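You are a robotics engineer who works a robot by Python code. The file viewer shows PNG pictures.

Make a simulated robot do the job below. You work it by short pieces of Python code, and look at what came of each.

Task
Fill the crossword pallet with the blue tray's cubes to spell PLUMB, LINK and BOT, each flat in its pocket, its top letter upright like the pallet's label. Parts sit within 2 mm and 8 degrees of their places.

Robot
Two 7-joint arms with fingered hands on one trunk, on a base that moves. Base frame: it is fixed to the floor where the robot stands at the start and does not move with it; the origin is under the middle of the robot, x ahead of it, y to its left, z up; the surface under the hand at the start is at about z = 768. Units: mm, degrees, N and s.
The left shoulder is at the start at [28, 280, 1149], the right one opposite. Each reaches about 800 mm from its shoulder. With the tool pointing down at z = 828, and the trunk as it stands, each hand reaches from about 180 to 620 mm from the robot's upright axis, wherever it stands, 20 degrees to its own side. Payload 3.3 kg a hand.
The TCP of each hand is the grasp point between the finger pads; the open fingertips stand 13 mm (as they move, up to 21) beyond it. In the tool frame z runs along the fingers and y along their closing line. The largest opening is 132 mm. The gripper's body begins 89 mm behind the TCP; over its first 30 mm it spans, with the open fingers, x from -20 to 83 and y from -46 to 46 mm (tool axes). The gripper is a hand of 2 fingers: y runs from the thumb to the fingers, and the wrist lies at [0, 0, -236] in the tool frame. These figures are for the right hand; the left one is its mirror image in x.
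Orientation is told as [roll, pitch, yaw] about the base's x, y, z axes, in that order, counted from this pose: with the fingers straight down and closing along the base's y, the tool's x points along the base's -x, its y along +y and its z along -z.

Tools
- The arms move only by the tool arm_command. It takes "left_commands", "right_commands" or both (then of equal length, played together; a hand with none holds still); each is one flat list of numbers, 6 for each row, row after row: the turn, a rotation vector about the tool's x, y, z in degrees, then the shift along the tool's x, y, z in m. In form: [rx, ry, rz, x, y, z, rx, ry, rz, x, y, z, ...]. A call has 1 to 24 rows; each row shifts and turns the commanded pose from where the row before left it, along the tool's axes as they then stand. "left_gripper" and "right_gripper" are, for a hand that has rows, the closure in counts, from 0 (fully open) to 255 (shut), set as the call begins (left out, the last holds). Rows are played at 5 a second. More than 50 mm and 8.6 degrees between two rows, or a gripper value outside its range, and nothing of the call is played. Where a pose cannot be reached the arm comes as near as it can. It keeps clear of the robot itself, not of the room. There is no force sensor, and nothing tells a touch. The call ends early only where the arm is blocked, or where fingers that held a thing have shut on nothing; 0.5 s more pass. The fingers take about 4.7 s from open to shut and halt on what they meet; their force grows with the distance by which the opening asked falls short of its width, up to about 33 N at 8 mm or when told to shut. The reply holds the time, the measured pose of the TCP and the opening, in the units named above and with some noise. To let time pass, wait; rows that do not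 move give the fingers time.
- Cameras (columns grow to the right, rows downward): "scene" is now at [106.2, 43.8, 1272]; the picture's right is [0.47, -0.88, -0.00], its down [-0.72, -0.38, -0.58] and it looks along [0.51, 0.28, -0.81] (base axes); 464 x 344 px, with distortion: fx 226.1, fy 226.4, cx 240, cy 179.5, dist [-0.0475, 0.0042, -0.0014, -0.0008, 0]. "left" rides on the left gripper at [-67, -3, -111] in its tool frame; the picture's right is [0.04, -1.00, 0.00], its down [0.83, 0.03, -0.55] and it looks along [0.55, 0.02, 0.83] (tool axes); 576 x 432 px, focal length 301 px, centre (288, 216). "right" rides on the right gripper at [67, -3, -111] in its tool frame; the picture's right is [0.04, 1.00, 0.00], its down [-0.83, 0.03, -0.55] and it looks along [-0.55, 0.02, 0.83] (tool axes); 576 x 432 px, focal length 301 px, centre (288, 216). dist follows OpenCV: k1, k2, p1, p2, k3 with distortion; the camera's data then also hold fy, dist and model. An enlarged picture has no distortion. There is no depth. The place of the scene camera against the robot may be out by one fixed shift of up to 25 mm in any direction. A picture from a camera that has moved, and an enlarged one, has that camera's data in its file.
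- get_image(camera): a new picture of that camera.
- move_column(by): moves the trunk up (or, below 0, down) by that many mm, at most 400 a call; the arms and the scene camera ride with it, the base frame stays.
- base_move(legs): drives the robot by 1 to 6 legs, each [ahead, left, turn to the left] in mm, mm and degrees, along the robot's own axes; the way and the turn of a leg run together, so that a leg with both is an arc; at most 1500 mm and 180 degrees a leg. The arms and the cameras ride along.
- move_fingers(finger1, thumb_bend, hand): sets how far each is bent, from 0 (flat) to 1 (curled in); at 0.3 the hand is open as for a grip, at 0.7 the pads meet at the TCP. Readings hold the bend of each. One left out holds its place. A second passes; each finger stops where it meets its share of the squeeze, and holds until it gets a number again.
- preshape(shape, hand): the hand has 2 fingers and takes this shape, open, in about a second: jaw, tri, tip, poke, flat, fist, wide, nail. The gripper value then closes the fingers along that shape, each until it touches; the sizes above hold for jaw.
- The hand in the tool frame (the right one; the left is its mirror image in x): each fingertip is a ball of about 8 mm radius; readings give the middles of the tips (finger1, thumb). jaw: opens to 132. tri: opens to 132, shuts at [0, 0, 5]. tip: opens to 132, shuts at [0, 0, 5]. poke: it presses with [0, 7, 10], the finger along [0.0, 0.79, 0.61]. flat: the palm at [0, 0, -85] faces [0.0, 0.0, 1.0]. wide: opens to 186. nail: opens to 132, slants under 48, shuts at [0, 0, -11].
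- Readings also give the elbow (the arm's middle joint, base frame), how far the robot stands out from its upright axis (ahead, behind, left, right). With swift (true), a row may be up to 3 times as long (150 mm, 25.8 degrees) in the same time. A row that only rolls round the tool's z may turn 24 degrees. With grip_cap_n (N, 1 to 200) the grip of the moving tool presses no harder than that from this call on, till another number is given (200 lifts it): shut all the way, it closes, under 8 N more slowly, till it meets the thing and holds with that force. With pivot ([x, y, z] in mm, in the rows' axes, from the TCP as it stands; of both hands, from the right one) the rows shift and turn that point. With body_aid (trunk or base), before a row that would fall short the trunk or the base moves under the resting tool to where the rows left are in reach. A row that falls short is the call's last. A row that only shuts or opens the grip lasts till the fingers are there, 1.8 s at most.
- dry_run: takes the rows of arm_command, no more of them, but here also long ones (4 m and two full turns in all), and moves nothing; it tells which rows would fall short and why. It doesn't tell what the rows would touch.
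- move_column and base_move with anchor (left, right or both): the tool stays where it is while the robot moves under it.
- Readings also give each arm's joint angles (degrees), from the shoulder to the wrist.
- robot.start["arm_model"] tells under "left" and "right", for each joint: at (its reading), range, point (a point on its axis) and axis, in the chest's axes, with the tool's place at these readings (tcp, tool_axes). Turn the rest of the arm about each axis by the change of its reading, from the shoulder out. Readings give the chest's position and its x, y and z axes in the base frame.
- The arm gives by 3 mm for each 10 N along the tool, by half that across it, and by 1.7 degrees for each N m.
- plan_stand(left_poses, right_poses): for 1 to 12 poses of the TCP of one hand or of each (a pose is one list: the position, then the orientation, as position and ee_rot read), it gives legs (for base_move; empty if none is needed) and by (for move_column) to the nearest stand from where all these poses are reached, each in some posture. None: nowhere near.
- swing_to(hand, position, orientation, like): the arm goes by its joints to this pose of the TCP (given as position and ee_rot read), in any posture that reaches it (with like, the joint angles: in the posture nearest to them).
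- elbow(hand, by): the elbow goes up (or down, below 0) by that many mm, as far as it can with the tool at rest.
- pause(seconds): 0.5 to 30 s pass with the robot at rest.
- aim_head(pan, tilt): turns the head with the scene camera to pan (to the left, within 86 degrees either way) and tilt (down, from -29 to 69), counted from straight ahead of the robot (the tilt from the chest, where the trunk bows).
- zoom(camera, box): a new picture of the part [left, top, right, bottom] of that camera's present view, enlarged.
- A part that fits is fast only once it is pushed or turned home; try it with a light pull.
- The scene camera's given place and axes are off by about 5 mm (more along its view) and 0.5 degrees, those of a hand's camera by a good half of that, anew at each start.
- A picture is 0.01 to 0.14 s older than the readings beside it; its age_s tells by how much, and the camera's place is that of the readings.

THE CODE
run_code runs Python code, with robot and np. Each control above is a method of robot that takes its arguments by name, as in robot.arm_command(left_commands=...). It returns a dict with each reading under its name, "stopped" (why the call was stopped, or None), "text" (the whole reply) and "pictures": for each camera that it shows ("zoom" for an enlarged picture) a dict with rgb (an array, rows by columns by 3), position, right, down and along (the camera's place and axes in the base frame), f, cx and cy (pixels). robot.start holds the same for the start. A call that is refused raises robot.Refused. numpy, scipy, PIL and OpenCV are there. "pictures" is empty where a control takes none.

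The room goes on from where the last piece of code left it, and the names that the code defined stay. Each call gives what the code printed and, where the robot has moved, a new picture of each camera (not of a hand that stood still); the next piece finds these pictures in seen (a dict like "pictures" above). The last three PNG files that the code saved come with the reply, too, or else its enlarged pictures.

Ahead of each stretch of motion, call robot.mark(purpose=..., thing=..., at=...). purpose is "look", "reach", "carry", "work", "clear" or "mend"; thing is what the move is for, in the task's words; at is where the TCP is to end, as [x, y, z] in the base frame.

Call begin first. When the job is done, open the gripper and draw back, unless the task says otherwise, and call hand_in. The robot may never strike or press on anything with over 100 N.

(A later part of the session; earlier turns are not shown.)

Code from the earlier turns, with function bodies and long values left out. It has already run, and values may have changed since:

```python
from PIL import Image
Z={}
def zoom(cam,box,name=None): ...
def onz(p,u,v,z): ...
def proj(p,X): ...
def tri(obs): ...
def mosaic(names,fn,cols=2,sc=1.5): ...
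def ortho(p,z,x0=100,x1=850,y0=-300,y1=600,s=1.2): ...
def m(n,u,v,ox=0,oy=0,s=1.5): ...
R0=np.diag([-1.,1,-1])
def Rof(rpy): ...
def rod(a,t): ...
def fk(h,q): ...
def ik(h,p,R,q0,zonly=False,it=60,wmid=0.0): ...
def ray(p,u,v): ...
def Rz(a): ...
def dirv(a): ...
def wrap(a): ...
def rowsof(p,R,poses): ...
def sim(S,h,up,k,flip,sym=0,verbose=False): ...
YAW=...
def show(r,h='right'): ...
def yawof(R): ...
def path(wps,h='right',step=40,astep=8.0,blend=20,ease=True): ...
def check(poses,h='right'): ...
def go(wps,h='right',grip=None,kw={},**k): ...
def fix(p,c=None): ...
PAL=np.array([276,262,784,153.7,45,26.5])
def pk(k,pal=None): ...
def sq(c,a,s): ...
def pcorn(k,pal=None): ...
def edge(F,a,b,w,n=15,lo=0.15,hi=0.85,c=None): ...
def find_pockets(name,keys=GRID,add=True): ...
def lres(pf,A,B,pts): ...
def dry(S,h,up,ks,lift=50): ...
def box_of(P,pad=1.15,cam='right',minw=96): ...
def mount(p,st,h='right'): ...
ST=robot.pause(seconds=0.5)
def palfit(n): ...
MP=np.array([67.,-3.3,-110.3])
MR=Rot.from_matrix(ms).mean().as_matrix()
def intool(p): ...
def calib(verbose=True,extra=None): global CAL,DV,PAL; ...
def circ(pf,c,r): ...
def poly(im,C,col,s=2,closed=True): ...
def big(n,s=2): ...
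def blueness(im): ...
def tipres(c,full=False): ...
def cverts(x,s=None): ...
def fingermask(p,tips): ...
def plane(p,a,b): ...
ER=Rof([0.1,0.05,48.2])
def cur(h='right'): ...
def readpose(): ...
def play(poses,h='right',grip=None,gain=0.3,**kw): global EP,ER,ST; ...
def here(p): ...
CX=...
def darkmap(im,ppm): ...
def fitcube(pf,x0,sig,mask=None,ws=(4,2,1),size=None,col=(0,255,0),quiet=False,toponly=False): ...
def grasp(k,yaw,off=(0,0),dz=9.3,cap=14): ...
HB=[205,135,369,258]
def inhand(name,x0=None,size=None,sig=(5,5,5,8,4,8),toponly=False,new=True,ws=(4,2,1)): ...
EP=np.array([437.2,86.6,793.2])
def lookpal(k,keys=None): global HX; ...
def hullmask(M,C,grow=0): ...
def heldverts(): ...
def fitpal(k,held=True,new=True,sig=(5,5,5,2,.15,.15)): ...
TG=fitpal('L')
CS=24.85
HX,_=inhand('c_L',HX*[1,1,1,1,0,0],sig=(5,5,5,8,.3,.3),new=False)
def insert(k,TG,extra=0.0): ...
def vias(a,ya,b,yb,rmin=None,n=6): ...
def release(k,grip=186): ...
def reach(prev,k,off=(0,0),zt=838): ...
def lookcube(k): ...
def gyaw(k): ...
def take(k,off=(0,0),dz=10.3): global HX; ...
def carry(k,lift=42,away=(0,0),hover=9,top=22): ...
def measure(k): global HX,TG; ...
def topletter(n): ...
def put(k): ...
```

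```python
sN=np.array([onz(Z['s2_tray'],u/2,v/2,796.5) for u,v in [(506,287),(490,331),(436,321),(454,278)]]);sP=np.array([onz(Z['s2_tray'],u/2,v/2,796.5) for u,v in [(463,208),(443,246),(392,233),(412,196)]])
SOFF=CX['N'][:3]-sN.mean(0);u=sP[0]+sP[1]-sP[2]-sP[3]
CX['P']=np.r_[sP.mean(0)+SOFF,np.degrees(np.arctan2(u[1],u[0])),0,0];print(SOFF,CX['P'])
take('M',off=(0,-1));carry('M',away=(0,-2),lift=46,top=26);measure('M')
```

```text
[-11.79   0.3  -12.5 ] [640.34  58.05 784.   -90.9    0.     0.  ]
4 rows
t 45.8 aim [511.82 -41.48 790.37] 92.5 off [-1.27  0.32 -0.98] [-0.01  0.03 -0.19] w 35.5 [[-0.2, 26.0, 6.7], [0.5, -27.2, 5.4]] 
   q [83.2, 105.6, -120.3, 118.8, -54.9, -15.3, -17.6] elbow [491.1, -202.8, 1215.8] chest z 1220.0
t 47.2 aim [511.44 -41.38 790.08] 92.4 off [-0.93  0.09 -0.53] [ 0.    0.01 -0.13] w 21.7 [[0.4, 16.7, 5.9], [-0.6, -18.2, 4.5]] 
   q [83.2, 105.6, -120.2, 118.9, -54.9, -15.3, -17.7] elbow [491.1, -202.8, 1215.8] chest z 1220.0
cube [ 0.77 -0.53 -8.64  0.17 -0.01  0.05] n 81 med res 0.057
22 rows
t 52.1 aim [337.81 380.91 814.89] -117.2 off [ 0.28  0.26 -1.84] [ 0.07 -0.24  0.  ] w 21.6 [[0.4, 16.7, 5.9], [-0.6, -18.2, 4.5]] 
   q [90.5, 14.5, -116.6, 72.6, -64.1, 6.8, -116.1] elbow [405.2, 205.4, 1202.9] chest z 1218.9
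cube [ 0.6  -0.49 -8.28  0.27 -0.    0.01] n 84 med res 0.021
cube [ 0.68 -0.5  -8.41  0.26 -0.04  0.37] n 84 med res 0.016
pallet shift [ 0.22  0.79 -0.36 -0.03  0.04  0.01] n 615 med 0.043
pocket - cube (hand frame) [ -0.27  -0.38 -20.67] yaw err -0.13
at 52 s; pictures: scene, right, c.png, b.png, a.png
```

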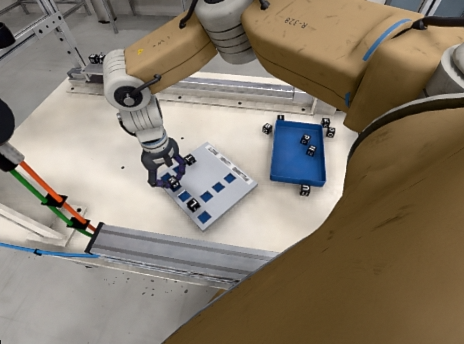

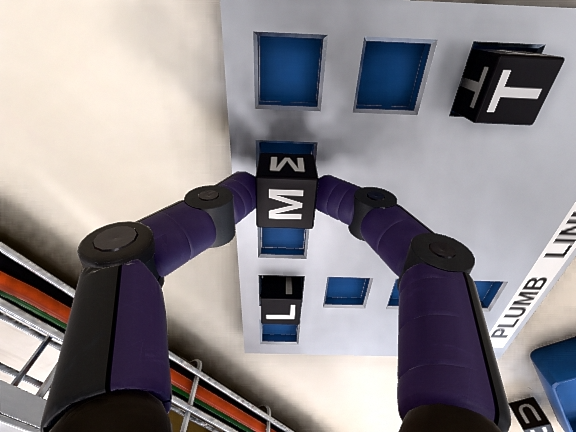

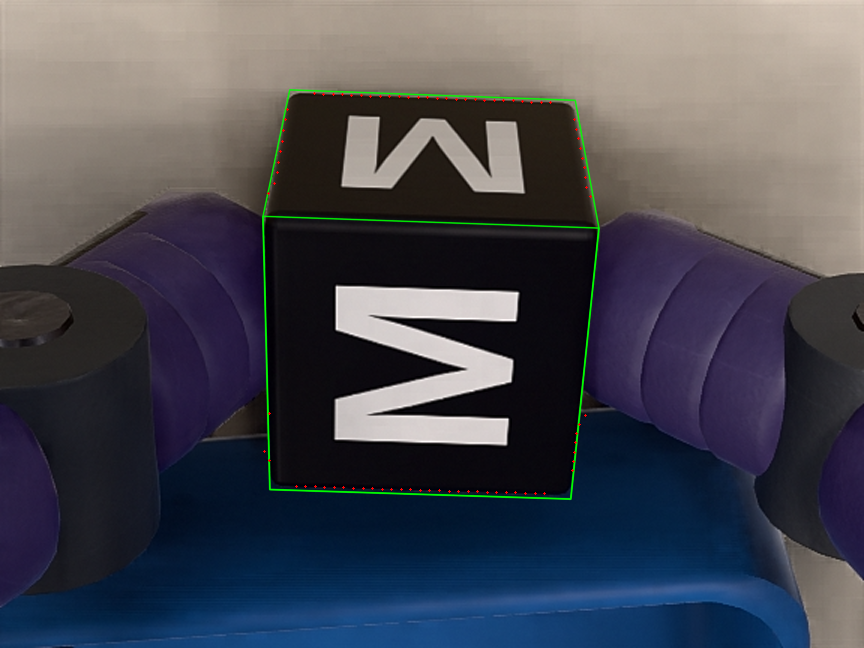

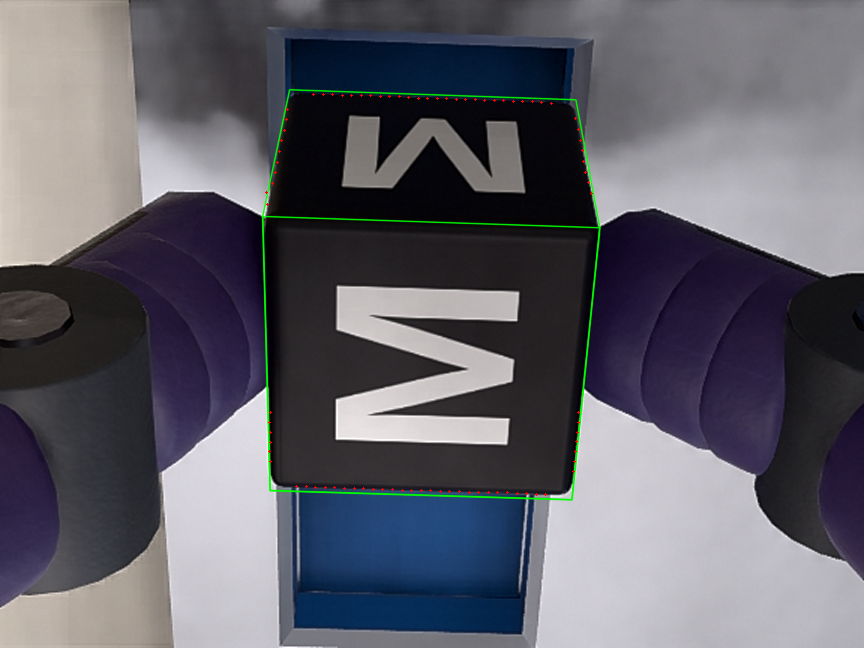

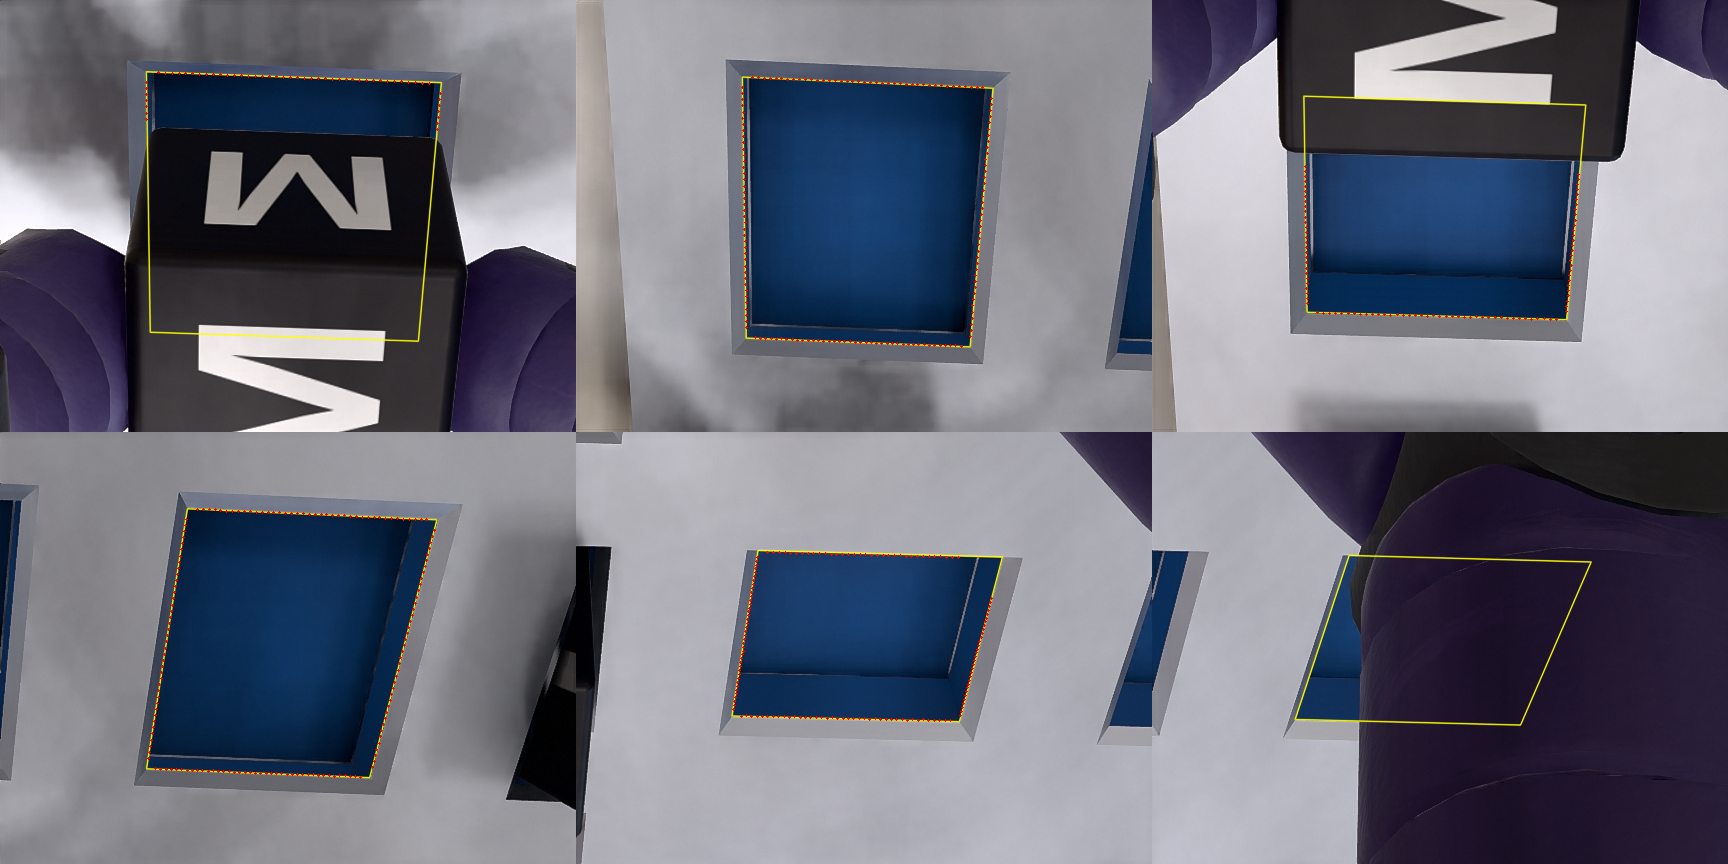

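```python
def insert(k,TG):
    c,a=TG;y1=YAW[k][1]+a-153.7-HX[3];t=c+[0,0,CS/2-8]-Rz(y1)@HX[:3];t[2]=max(t[2],c[2]+14.4)
    z0=EP[2];h=z0-t[2];R=Rz(y1)@R0
    zs=[z0-0.12*h,z0-0.3*h,z0-0.52*h,z0-0.74*h,z0-0.9*h,t[2]]
    play([(np.r_[t[:2],z],R) for z in zs],gain=0)
def put(k):
    insert(k,TG)
    c,a=fitpal(k);zoom('right',HB,'i_'+k);d=(ER@R0).T@(c-heldverts().mean(0));s=topletter('i_'+k)-topletter('c_'+k)
    print('letter shift in hand (mm)',s);mosaic(['c_'+k,'i_'+k],'b.png',2,1)
    assert np.abs(d[:2]).max()<1.2 and -7.2<d[2]<-3 and np.abs(s).max()<0.8,'check the seat'
put('M');release('M');reach('M','U');lookcube('U')
```

```text
t 54.5 aim [337.92 381.56 798.86] -117.3 off [-0.07 -2.21  0.92] [-0.09  0.35  0.19] w 21.6 [[0.4, 16.7, 5.9], [-0.6, -18.2, 4.5]] 
   q [88.6, 14.3, -117.2, 70.6, -62.5, 6.8, -117.4] elbow [400.4, 203.9, 1195.8] chest z 1218.9
pallet shift [-0.14  2.14 -0.74 -0.13  0.09 -0.19] n 675 med 0.042
pocket - cube (hand frame) [-1.03 -0.94 -6.49] yaw err -0.1
letter shift in hand (mm) [-0.04  0.03]
t 55.5 aim [337.92 381.56 798.86] -117.3 off [-0.06 -2.3   1.45] [-0.14  0.36  0.13] w 35.7 [[0.3, 25.7, 5.0], [0.0, -26.5, 5.7]] 
   q [88.7, 14.3, -117.2, 70.7, -62.6, 6.8, -117.3] elbow [401.2, 206.9, 1195.7] chest z 1218.9
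13 rows
t 58.6 aim [447.22  25.63 823.  ] -171.4 off [ 1.52 -2.24  2.09] [-0.05  0.4   0.02] w 35.8 [[0.3, 25.7, 5.0], [0.0, -26.5, 5.7]] 
   q [88.3, 93.9, -116.5, 135.5, -68.4, -20.0, -84.2] elbow [517.8, -149.3, 1208.0] chest z 1220.6
cube [446.06  26.16 780.52  98.8   -0.     0.01] n 95 med res 0.019
EP [448.44  23.84 824.67]
at 59 s; pictures: scene, right, b.png, a.png
```

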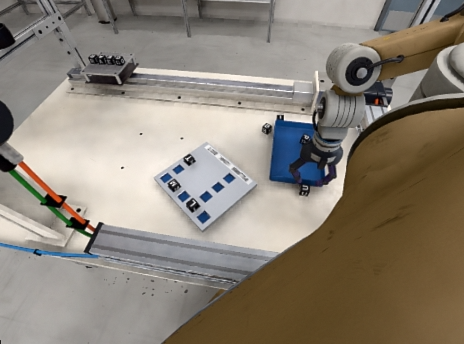

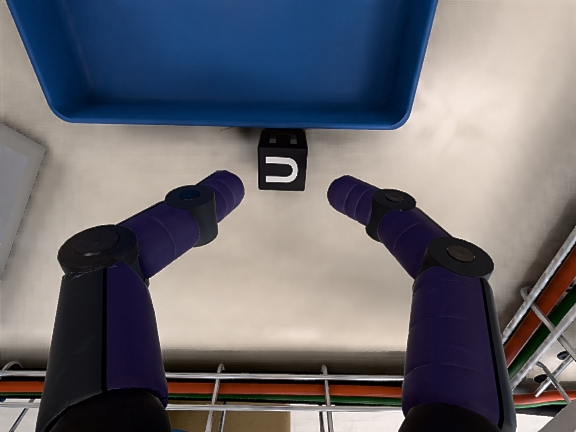

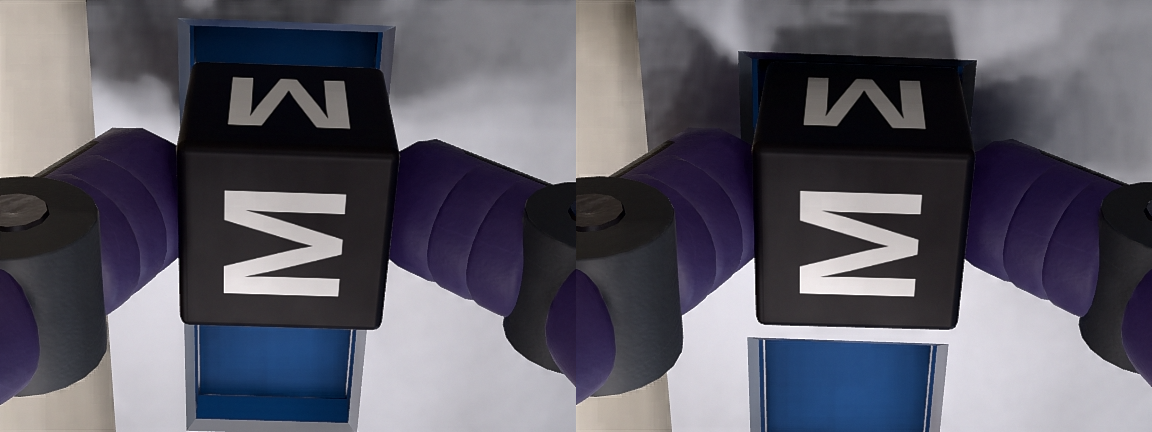

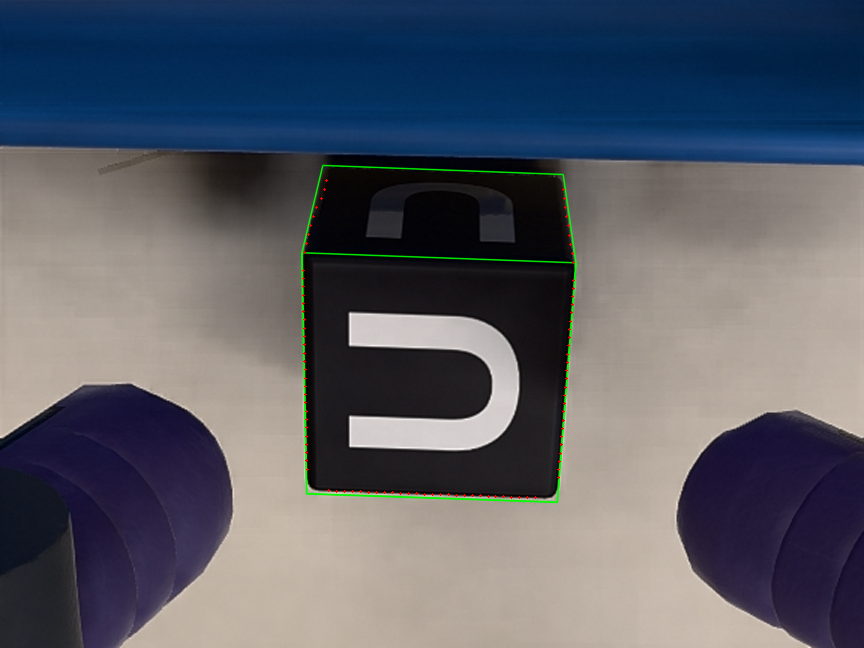

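```python
take('U',dz=10.6);carry('U',lift=44,top=24);measure('U')
```

```text
5 rows
t 60.6 aim [446.06  26.16 791.12] -171.2 off [-1.27  1.48  1.55] [ 0.06 -0.04  0.01] w 35.8 [[0.3, 25.7, 5.0], [0.0, -26.5, 5.7]] 
   q [82.6, 88.8, -121.1, 130.9, -58.0, -25.0, -87.0] elbow [523.2, -128.8, 1202.3] chest z 1220.6
t 61.9 aim [445.68  26.6  791.59] -171.2 off [-0.89  0.88  0.99] [ 0.03 -0.03  0.01] w 21.0 [[0.3, 17.7, 5.4], [0.3, -17.5, 4.0]] 
   q [82.6, 88.8, -121.2, 130.9, -58.0, -25.0, -87.0] elbow [523.9, -127.1, 1200.6] chest z 1220.5
cube [ -1.89  -0.23 -10.67  -0.23  -0.01   0.02] n 79 med res 0.088
12 rows
t 65.1 aim [316.38 339.56 816.92] -116.8 off [-1.26  0.69 -2.76] [-0.05 -0.27 -0.  ] w 21.0 [[0.3, 17.7, 5.4], [0.3, -17.5, 4.0]] 
   q [88.1, 20.4, -109.5, 88.1, -69.5, -2.5, -108.5] elbow [426.9, 191.5, 1194.4] chest z 1219.0
cube [ -1.79  -0.14 -10.98  -0.76   0.01  -0.  ] n 55 med res 0.026
cube [ -1.82  -0.13 -11.24  -0.66   0.18  -1.03] n 56 med res 0.022
pallet shift [ 0.15  0.69 -0.78  0.02  0.07  0.04] n 446 med 0.045
pocket - cube (hand frame) [ -0.71   0.77 -19.7 ] yaw err 0.55
at 65 s; pictures: scene, right, c.png, b.png, a.png
```

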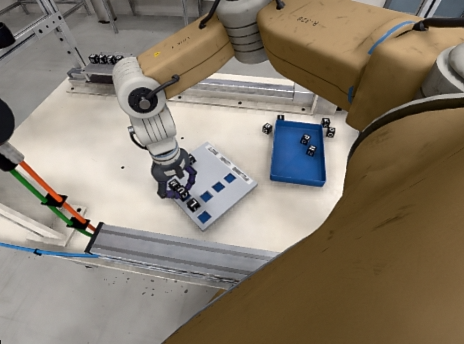

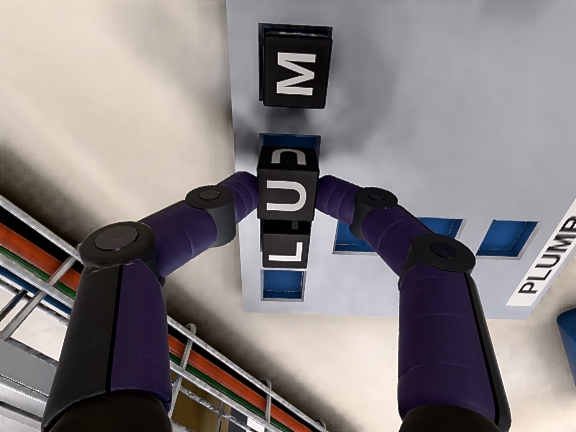

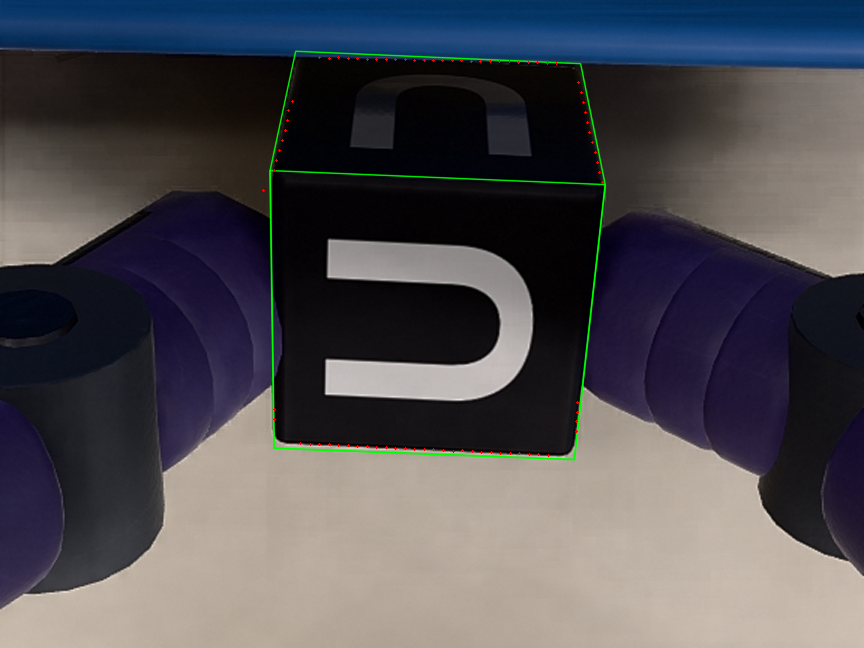

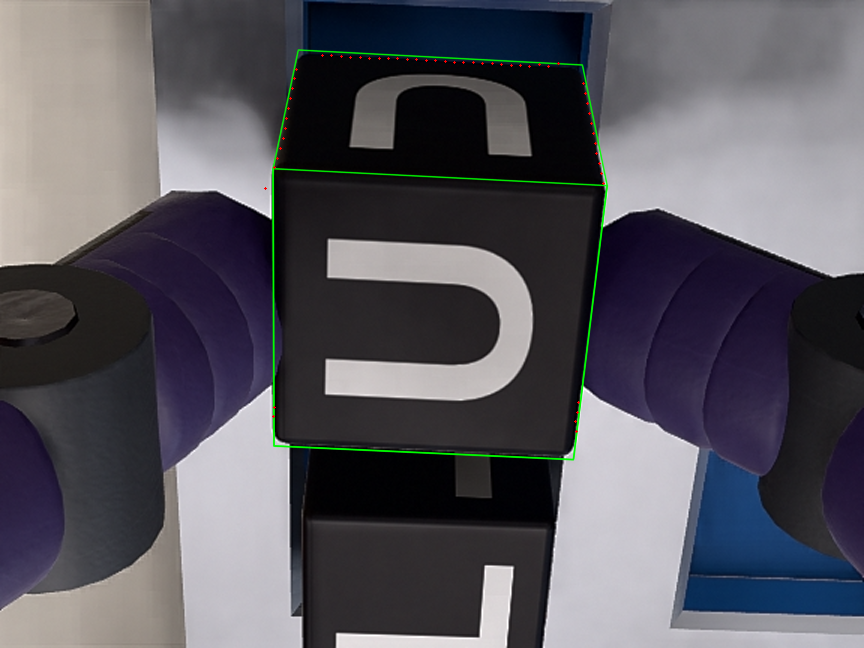

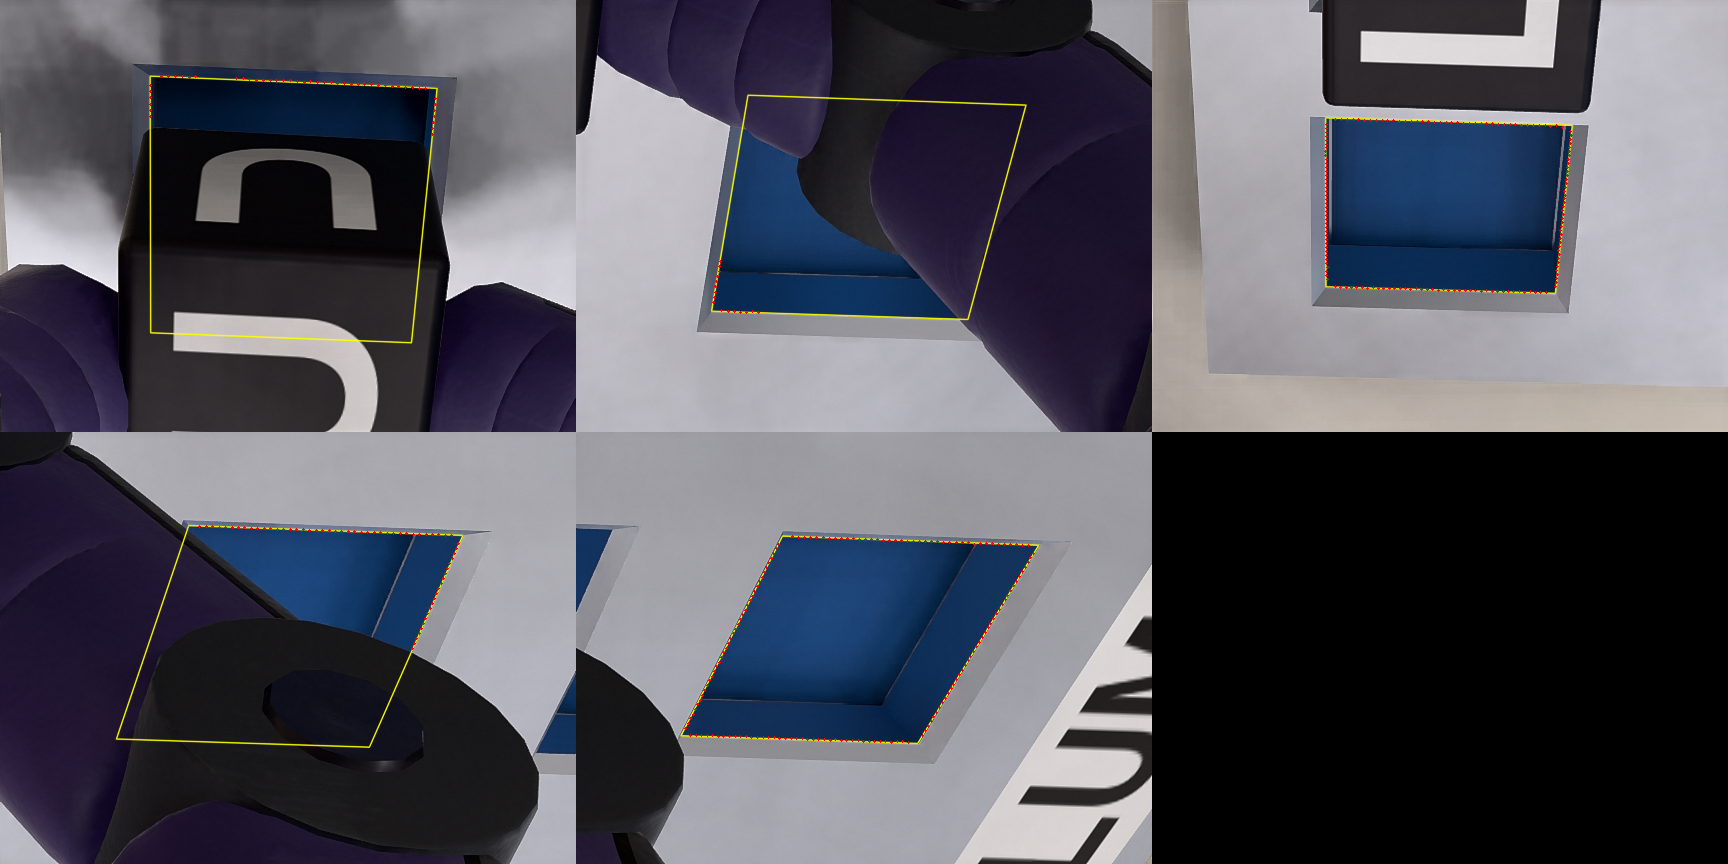

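```python
HX[3]=-0.45
YAW['P']=(179,63.7)
put('U');release('U');reach('U','P');lookcube('N');Image.open('a.png').save('c.png');lookcube('P')
```

```text
t 66.6 aim [316.5  340.38 799.45] -116.6 off [ 1.76 -0.39  1.71] [-0.1  -0.19  0.25] w 21.0 [[0.3, 17.7, 5.4], [0.3, -17.5, 4.0]] 
   q [86.4, 19.9, -110.5, 86.1, -67.8, -3.2, -110.4] elbow [427.1, 189.0, 1187.0] chest z 1219.0
pallet shift [-0.43  1.03 -1.82 -0.2   0.14  0.16] n 360 med 0.051
pocket - cube (hand frame) [-0.04 -0.66 -5.46] yaw err -0.22
letter shift in hand (mm) [-0.  0.]
t 67.6 aim [316.5  340.38 799.45] -116.6 off [ 1.76 -0.33  1.91] [-0.07 -0.15  0.14] w 35.9 [[-0.1, 25.8, 4.9], [0.0, -27.4, 3.8]] 
   q [86.4, 20.0, -110.5, 86.1, -67.8, -3.2, -110.4] elbow [427.1, 189.0, 1187.0] chest z 1219.0
14 rows
t 71.5 aim [640.34  58.05 823.  ] 179.0 off [0.43 1.83 2.46] [-0.09  0.01  0.37] w 36.5 [[-0.1, 25.8, 4.9], [0.0, -27.4, 3.8]] 
   q [87.6, 83.0, -109.2, 82.2, -67.5, 2.4, -112.7] elbow [530.8, -95.4, 1209.0] chest z 1222.4
cube [ 596.71   31.37  783.63 -100.42   -0.     -0.  ] n 49 med res 0.025
EP [640.69  59.51 824.97]
cube [ 637.89   57.08  781.54 -106.63   -0.03    0.01] n 74 med res 0.037
EP [640.69  59.51 824.97]
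at 72 s; pictures: scene, right, b.png, c.png, a.png
```

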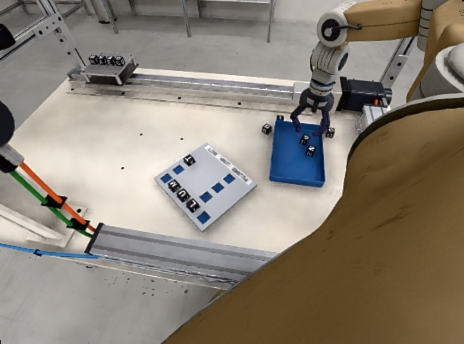

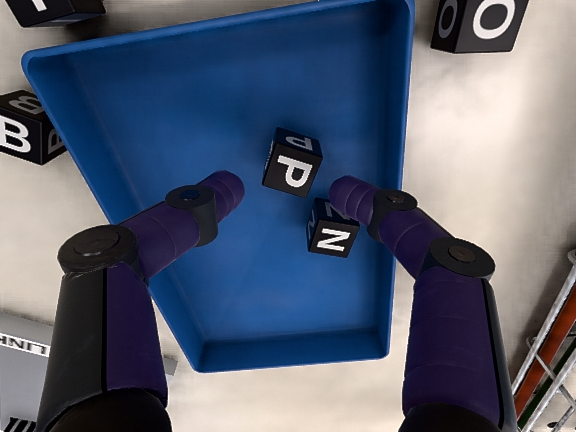

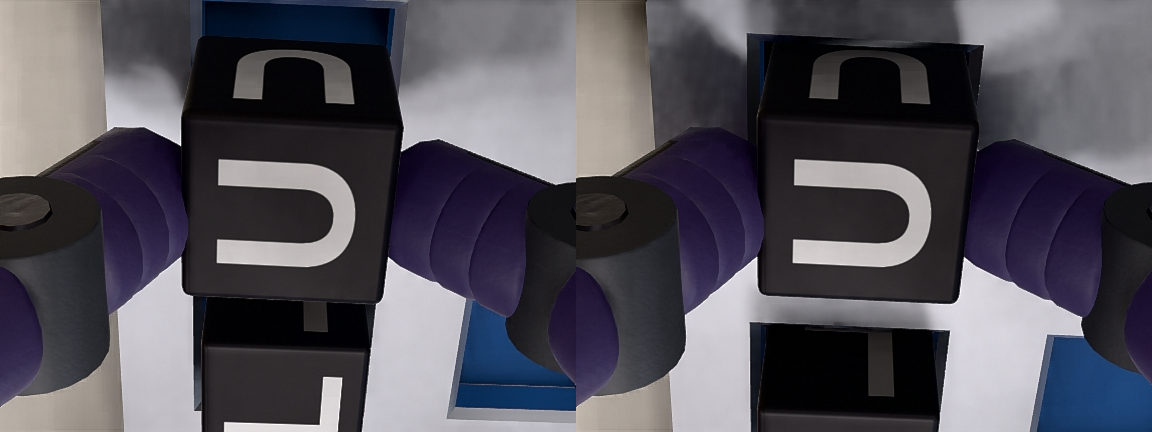

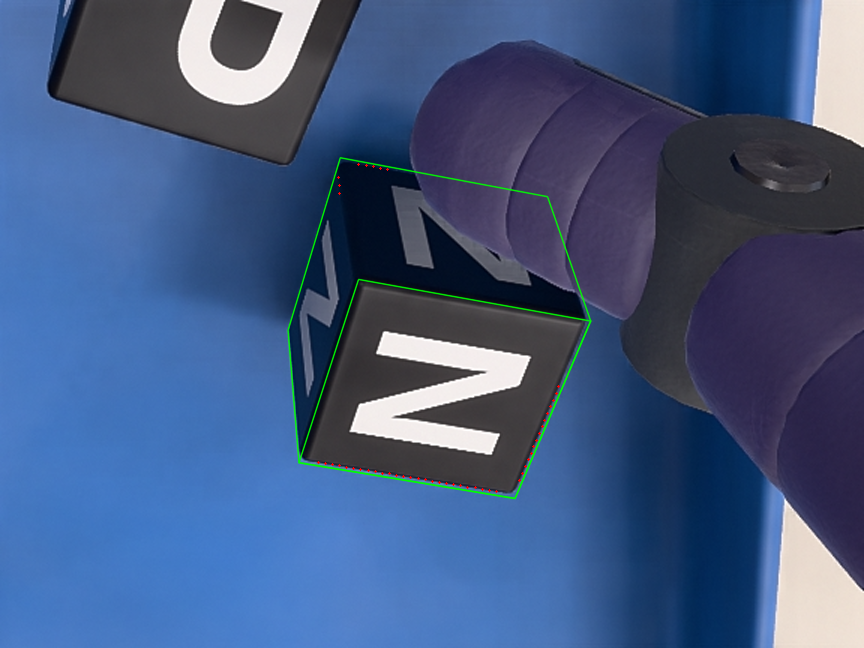

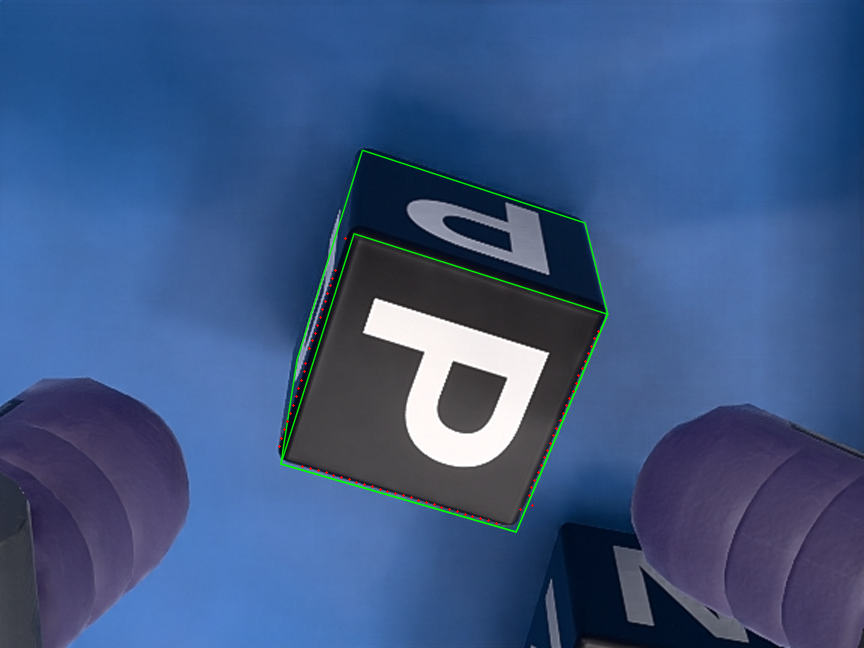

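```python
_darkmap=darkmap
def darkmap(im,ppm):
    F=_darkmap(im,ppm);lo=np.percentile(-F,50)
    return F*min(1,14/lo)
CX['P'][2]=783.5;lookcube('P');assert 781<CX['P'][2]<786
take('P',dz=10.5);carry('P',lift=42,top=26);measure('P')
```

```text
cube [ 639.38   57.32  784.05 -106.88   -0.05   -0.01] n 105 med res 0.04
EP [640.69  59.51 824.97]
4 rows
t 72.7 aim [639.38  57.32 794.55] 163.1 off [ 0.21 -0.51 -0.32] [ 0.08  0.13 -0.31] w 36.5 [[-0.1, 25.8, 4.9], [0.0, -27.4, 3.8]] 
   q [80.8, 81.1, -109.8, 79.8, -60.0, 3.6, -96.0] elbow [533.1, -87.7, 1198.8] chest z 1222.4
t 74.0 aim [639.44  57.16 794.46] 163.0 off [ 0.21 -0.42 -0.03] [ 0.11  0.07 -0.18] w 21.4 [[0.4, 18.2, 4.7], [0.1, -18.4, 4.0]] 
   q [80.9, 81.2, -109.8, 79.9, -60.0, 3.6, -96.1] elbow [533.1, -87.7, 1198.8] chest z 1222.4
cube [  0.85  -0.16 -10.07  -0.21   0.    -0.  ] n 41 med res 0.003
16 rows
t 78.4 aim [276.58 262.44 816.32] 63.2 off [ 1.81  0.15 -1.26] [ 0.09 -0.03  0.05] w 21.3 [[0.4, 18.2, 4.7], [0.1, -18.4, 4.0]] 
   q [88.0, 24.4, -111.7, 112.4, -69.6, -11.4, 90.1] elbow [443.2, 177.9, 1195.9] chest z 1221.4
cube [ 0.19 -0.25 -9.47 -0.13  0.02 -0.01] n 60 med res 0.023
cube [ 0.18 -0.2  -9.61  0.17  0.58 -0.52] n 60 med res 0.021
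pallet shift [-0.05 -0.1  -0.14 -0.02 -0.1  -0.04] n 452 med 0.029
pocket - cube (hand frame) [ -0.25   1.31 -21.15] yaw err -0.14
at 78 s; pictures: scene, right, c.png, b.png, a.png
```

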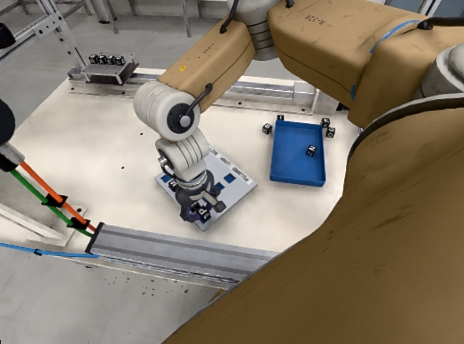

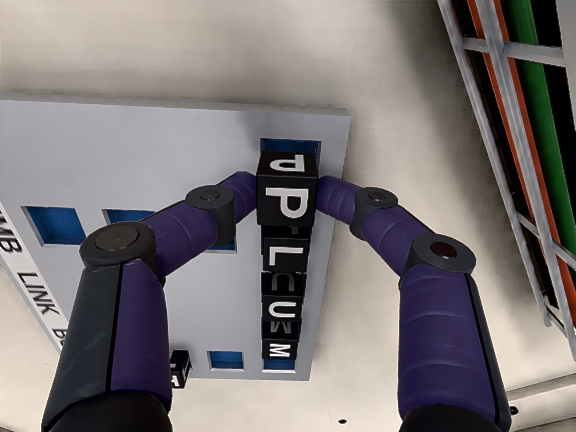

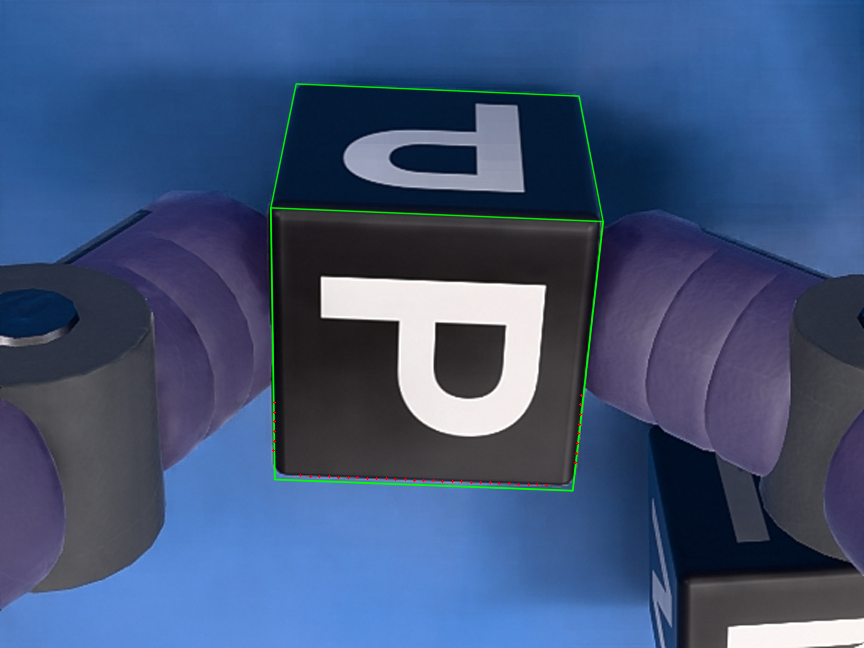

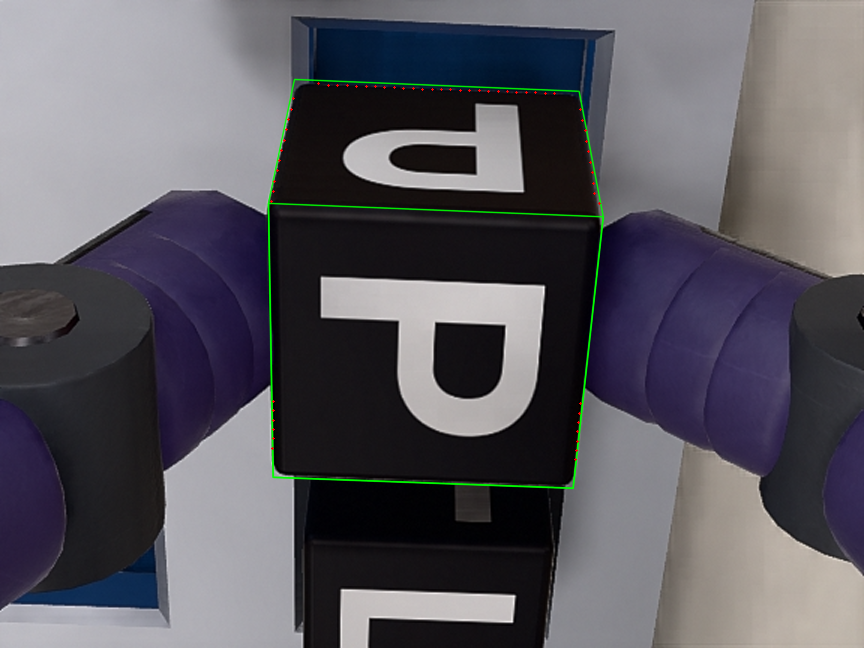

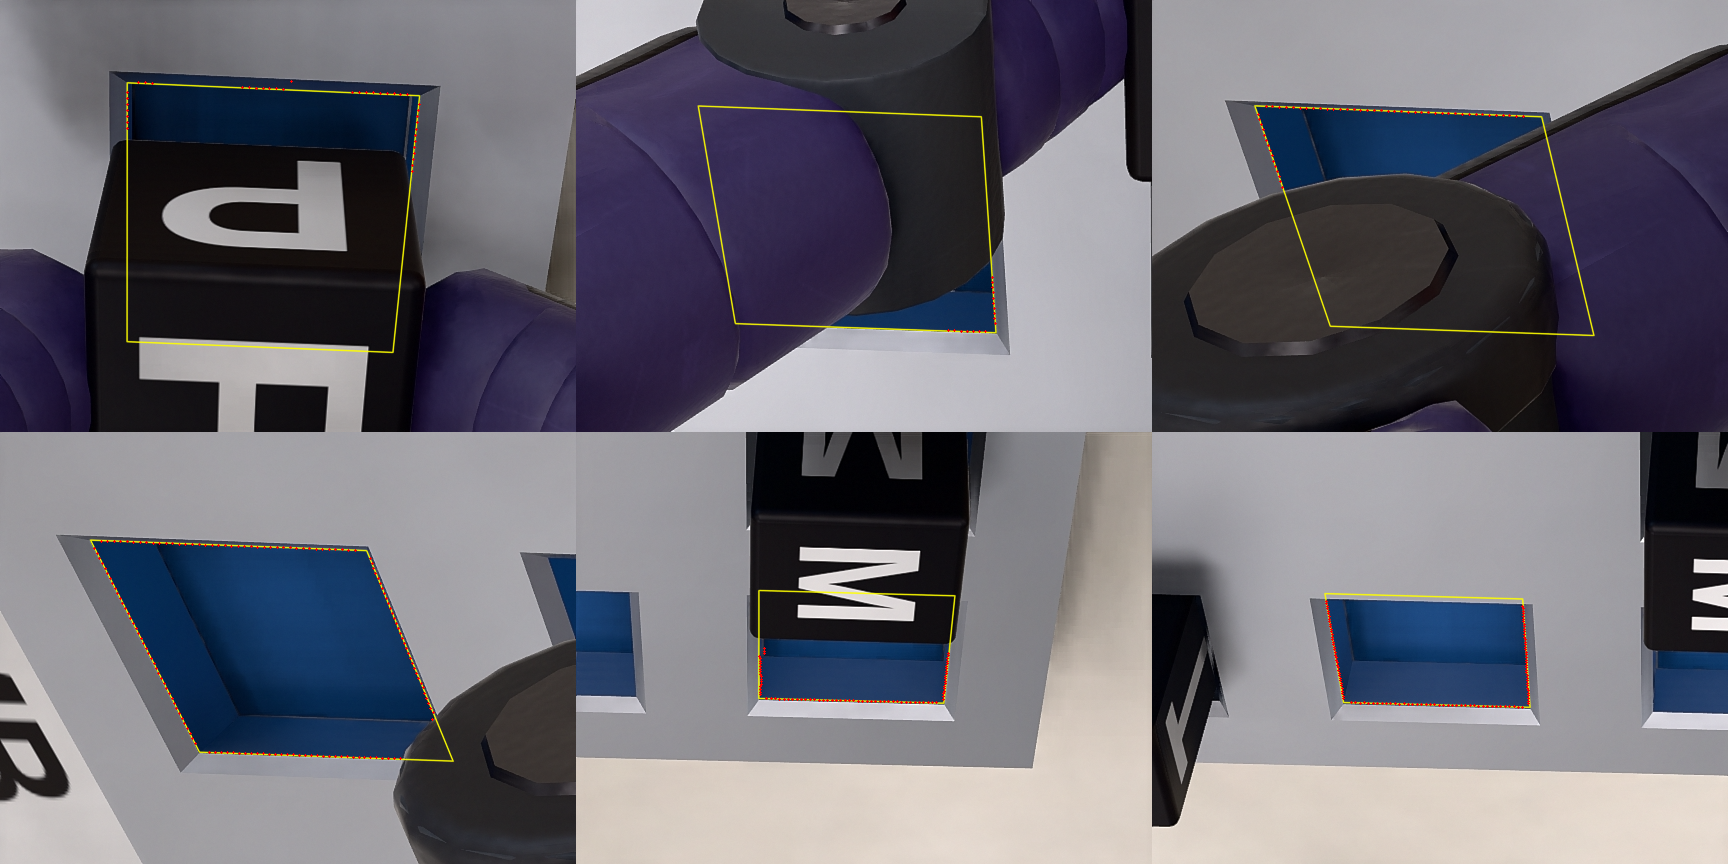

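```python
put('P');release('P',grip=189);reach('P','B',off=3*dirv(68));lookcube('B')
```

```text
t 79.9 aim [276.76 262.97 799.09] 63.1 off [-0.32  0.47 -0.77] [-0.14  0.05 -0.17] w 21.6 [[0.4, 18.2, 4.7], [0.1, -18.4, 4.0]] 
   q [85.5, 23.5, -112.5, 109.7, -68.2, -13.1, 88.7] elbow [438.1, 176.1, 1182.4] chest z 1221.4
pallet shift [ 0.8   0.15  0.97  0.16  0.01 -0.01] n 384 med 0.037
pocket - cube (hand frame) [ 0.61 -0.64 -3.82] yaw err 0.18
letter shift in hand (mm) [0.13 0.07]
t 81.2 aim [276.76 262.97 799.09] 63.1 off [-0.63  0.49 -0.59] [-0.07  0.06 -0.16] w 38.0 [[-0.3, 27.5, 4.9], [0.4, -25.8, 4.5]] 
   q [85.5, 23.5, -112.5, 109.8, -68.2, -13.1, 88.7] elbow [437.1, 176.4, 1186.0] chest z 1221.4
13 rows
t 85.0 aim [651.72 193.18 823.  ] 68.0 off [-1.31 -1.42 -0.97] [ 0.06  0.05 -0.17] w 33.3 [[0.2, 24.7, 5.7], [0.4, -24.8, 4.3]] 
   q [92.7, 55.3, -124.6, 58.6, -61.0, 17.2, 6.7] elbow [527.5, 41.5, 1212.1] chest z 1221.4
cube [652.97 191.97 780.31 -22.17   0.     0.  ] n 119 med res 0.015
EP [650.68 192.04 822.22]
at 85 s; pictures: scene, right, b.png, a.png
```

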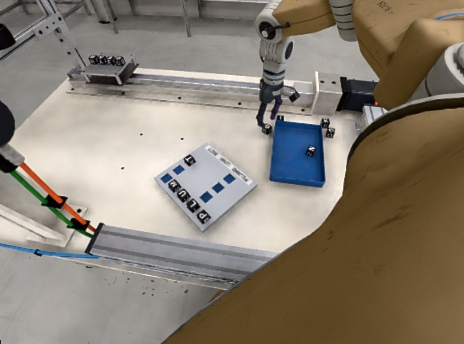

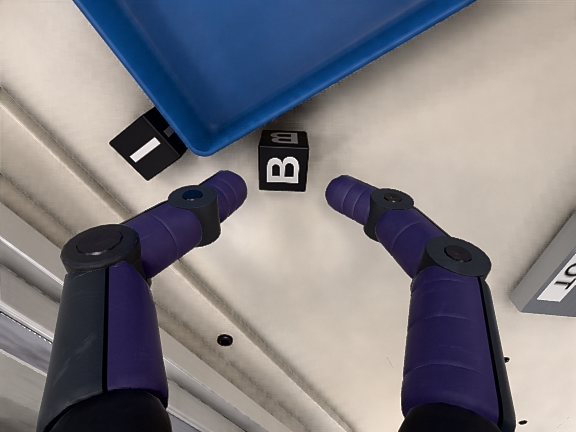

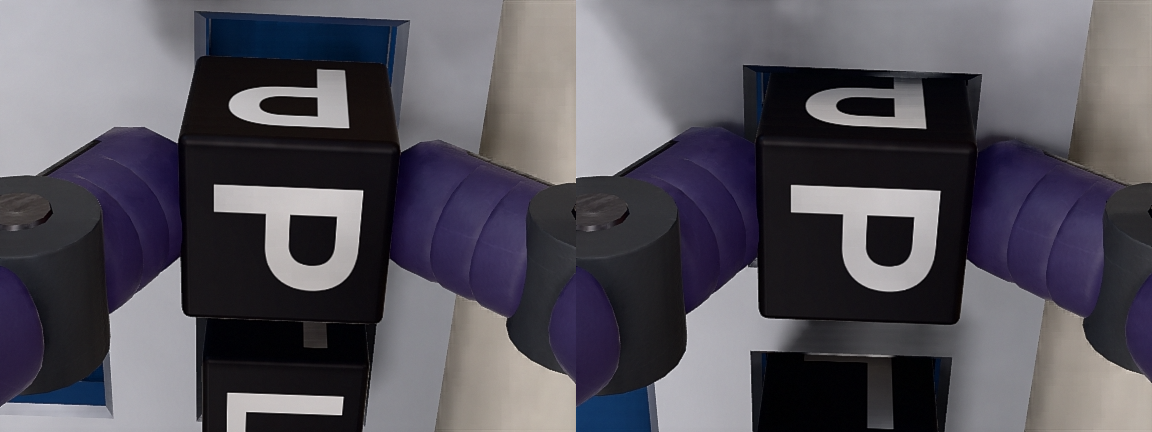

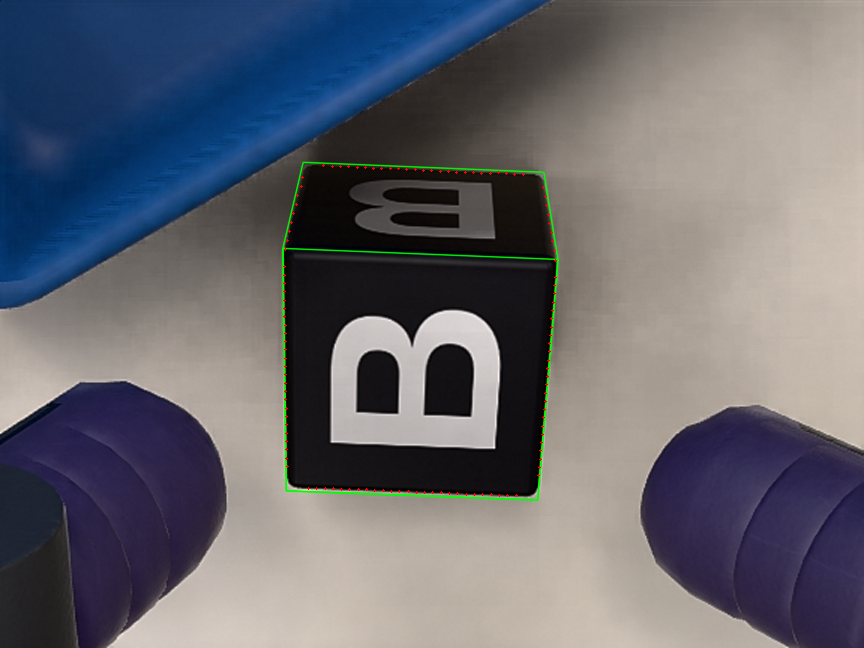

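```python
pf=fix(here(Z['h_B']));A=[onz(pf,u/1.5,v/1.5,CX['B'][2]+17) for u,v in [(35,301),(550,0)]];t=(A[0]-A[1]);t/=np.linalg.norm(t);n=np.array([-t[1],t[0],0]);dw=(CX['B'][:3]-A[0])@n
cy=abs(n@dirv(-22));cx=abs(n@dirv(68));need=cy*(16.7+14.4)+8.3;off=float(np.clip((need+2-dw)/cx,1,5));print('wall',dw,'need',need,'off',off)
lookcube('I')
take('B',off=off*dirv(68),dz=10.7);carry('B',lift=42,away=2*dirv(99),top=26);measure('B')
```

```text
wall 25.16291439169333 need 24.710341502425372 off 1.8216740197917651
cube [711.85 159.37 781.14  13.85  -0.    -0.  ] n 94 med res 0.015
EP [650.68 192.04 822.22]
4 rows
t 86.1 aim [653.65 193.66 791.01] 67.8 off [0.31 0.24 0.83] [0.01 0.04 0.02] w 33.3 [[0.2, 24.7, 5.7], [0.4, -24.8, 4.3]] 
   q [86.3, 51.7, -124.6, 51.7, -56.4, 20.0, 6.1] elbow [518.2, 55.4, 1190.3] chest z 1221.4
t 87.3 aim [653.74 193.74 791.26] 67.8 off [0.48 0.07 0.78] [ 0.06 -0.08  0.  ] w 22.1 [[0.3, 16.6, 5.8], [-0.1, -19.2, 3.9]] 
   q [86.4, 51.9, -124.5, 51.9, -56.3, 19.8, 6.2] elbow [518.2, 55.4, 1190.3] chest z 1221.4
cube [ -2.48  -1.22 -10.68  -0.39   0.02   0.  ] n 80 med res 0.023
25 rows
t 93.8 aim [356.92 416.81 816.93] -116.6 off [-0.5   0.85 -1.66] [-0.13  0.2  -0.26] w 22.1 [[0.3, 16.6, 5.8], [-0.1, -19.2, 3.9]] 
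   q [92.1, 6.4, -127.8, 56.4, -57.6, 20.6, -120.5] elbow [371.2, 226.2, 1210.5] chest z 1220.8
cube [ -2.49  -1.17 -10.76  -0.37   0.02  -0.01] n 57 med res 0.029
cube [ -2.53  -1.15 -11.09  -0.24   0.29  -1.31] n 56 med res 0.02
pallet shift [ 0.74  0.93 -0.59  0.08 -0.01  0.04] n 432 med 0.04
pocket - cube (hand frame) [ -0.82   0.89 -20.6 ] yaw err 0.27
at 94 s; pictures: scene, right, c.png, b.png, a.png
```

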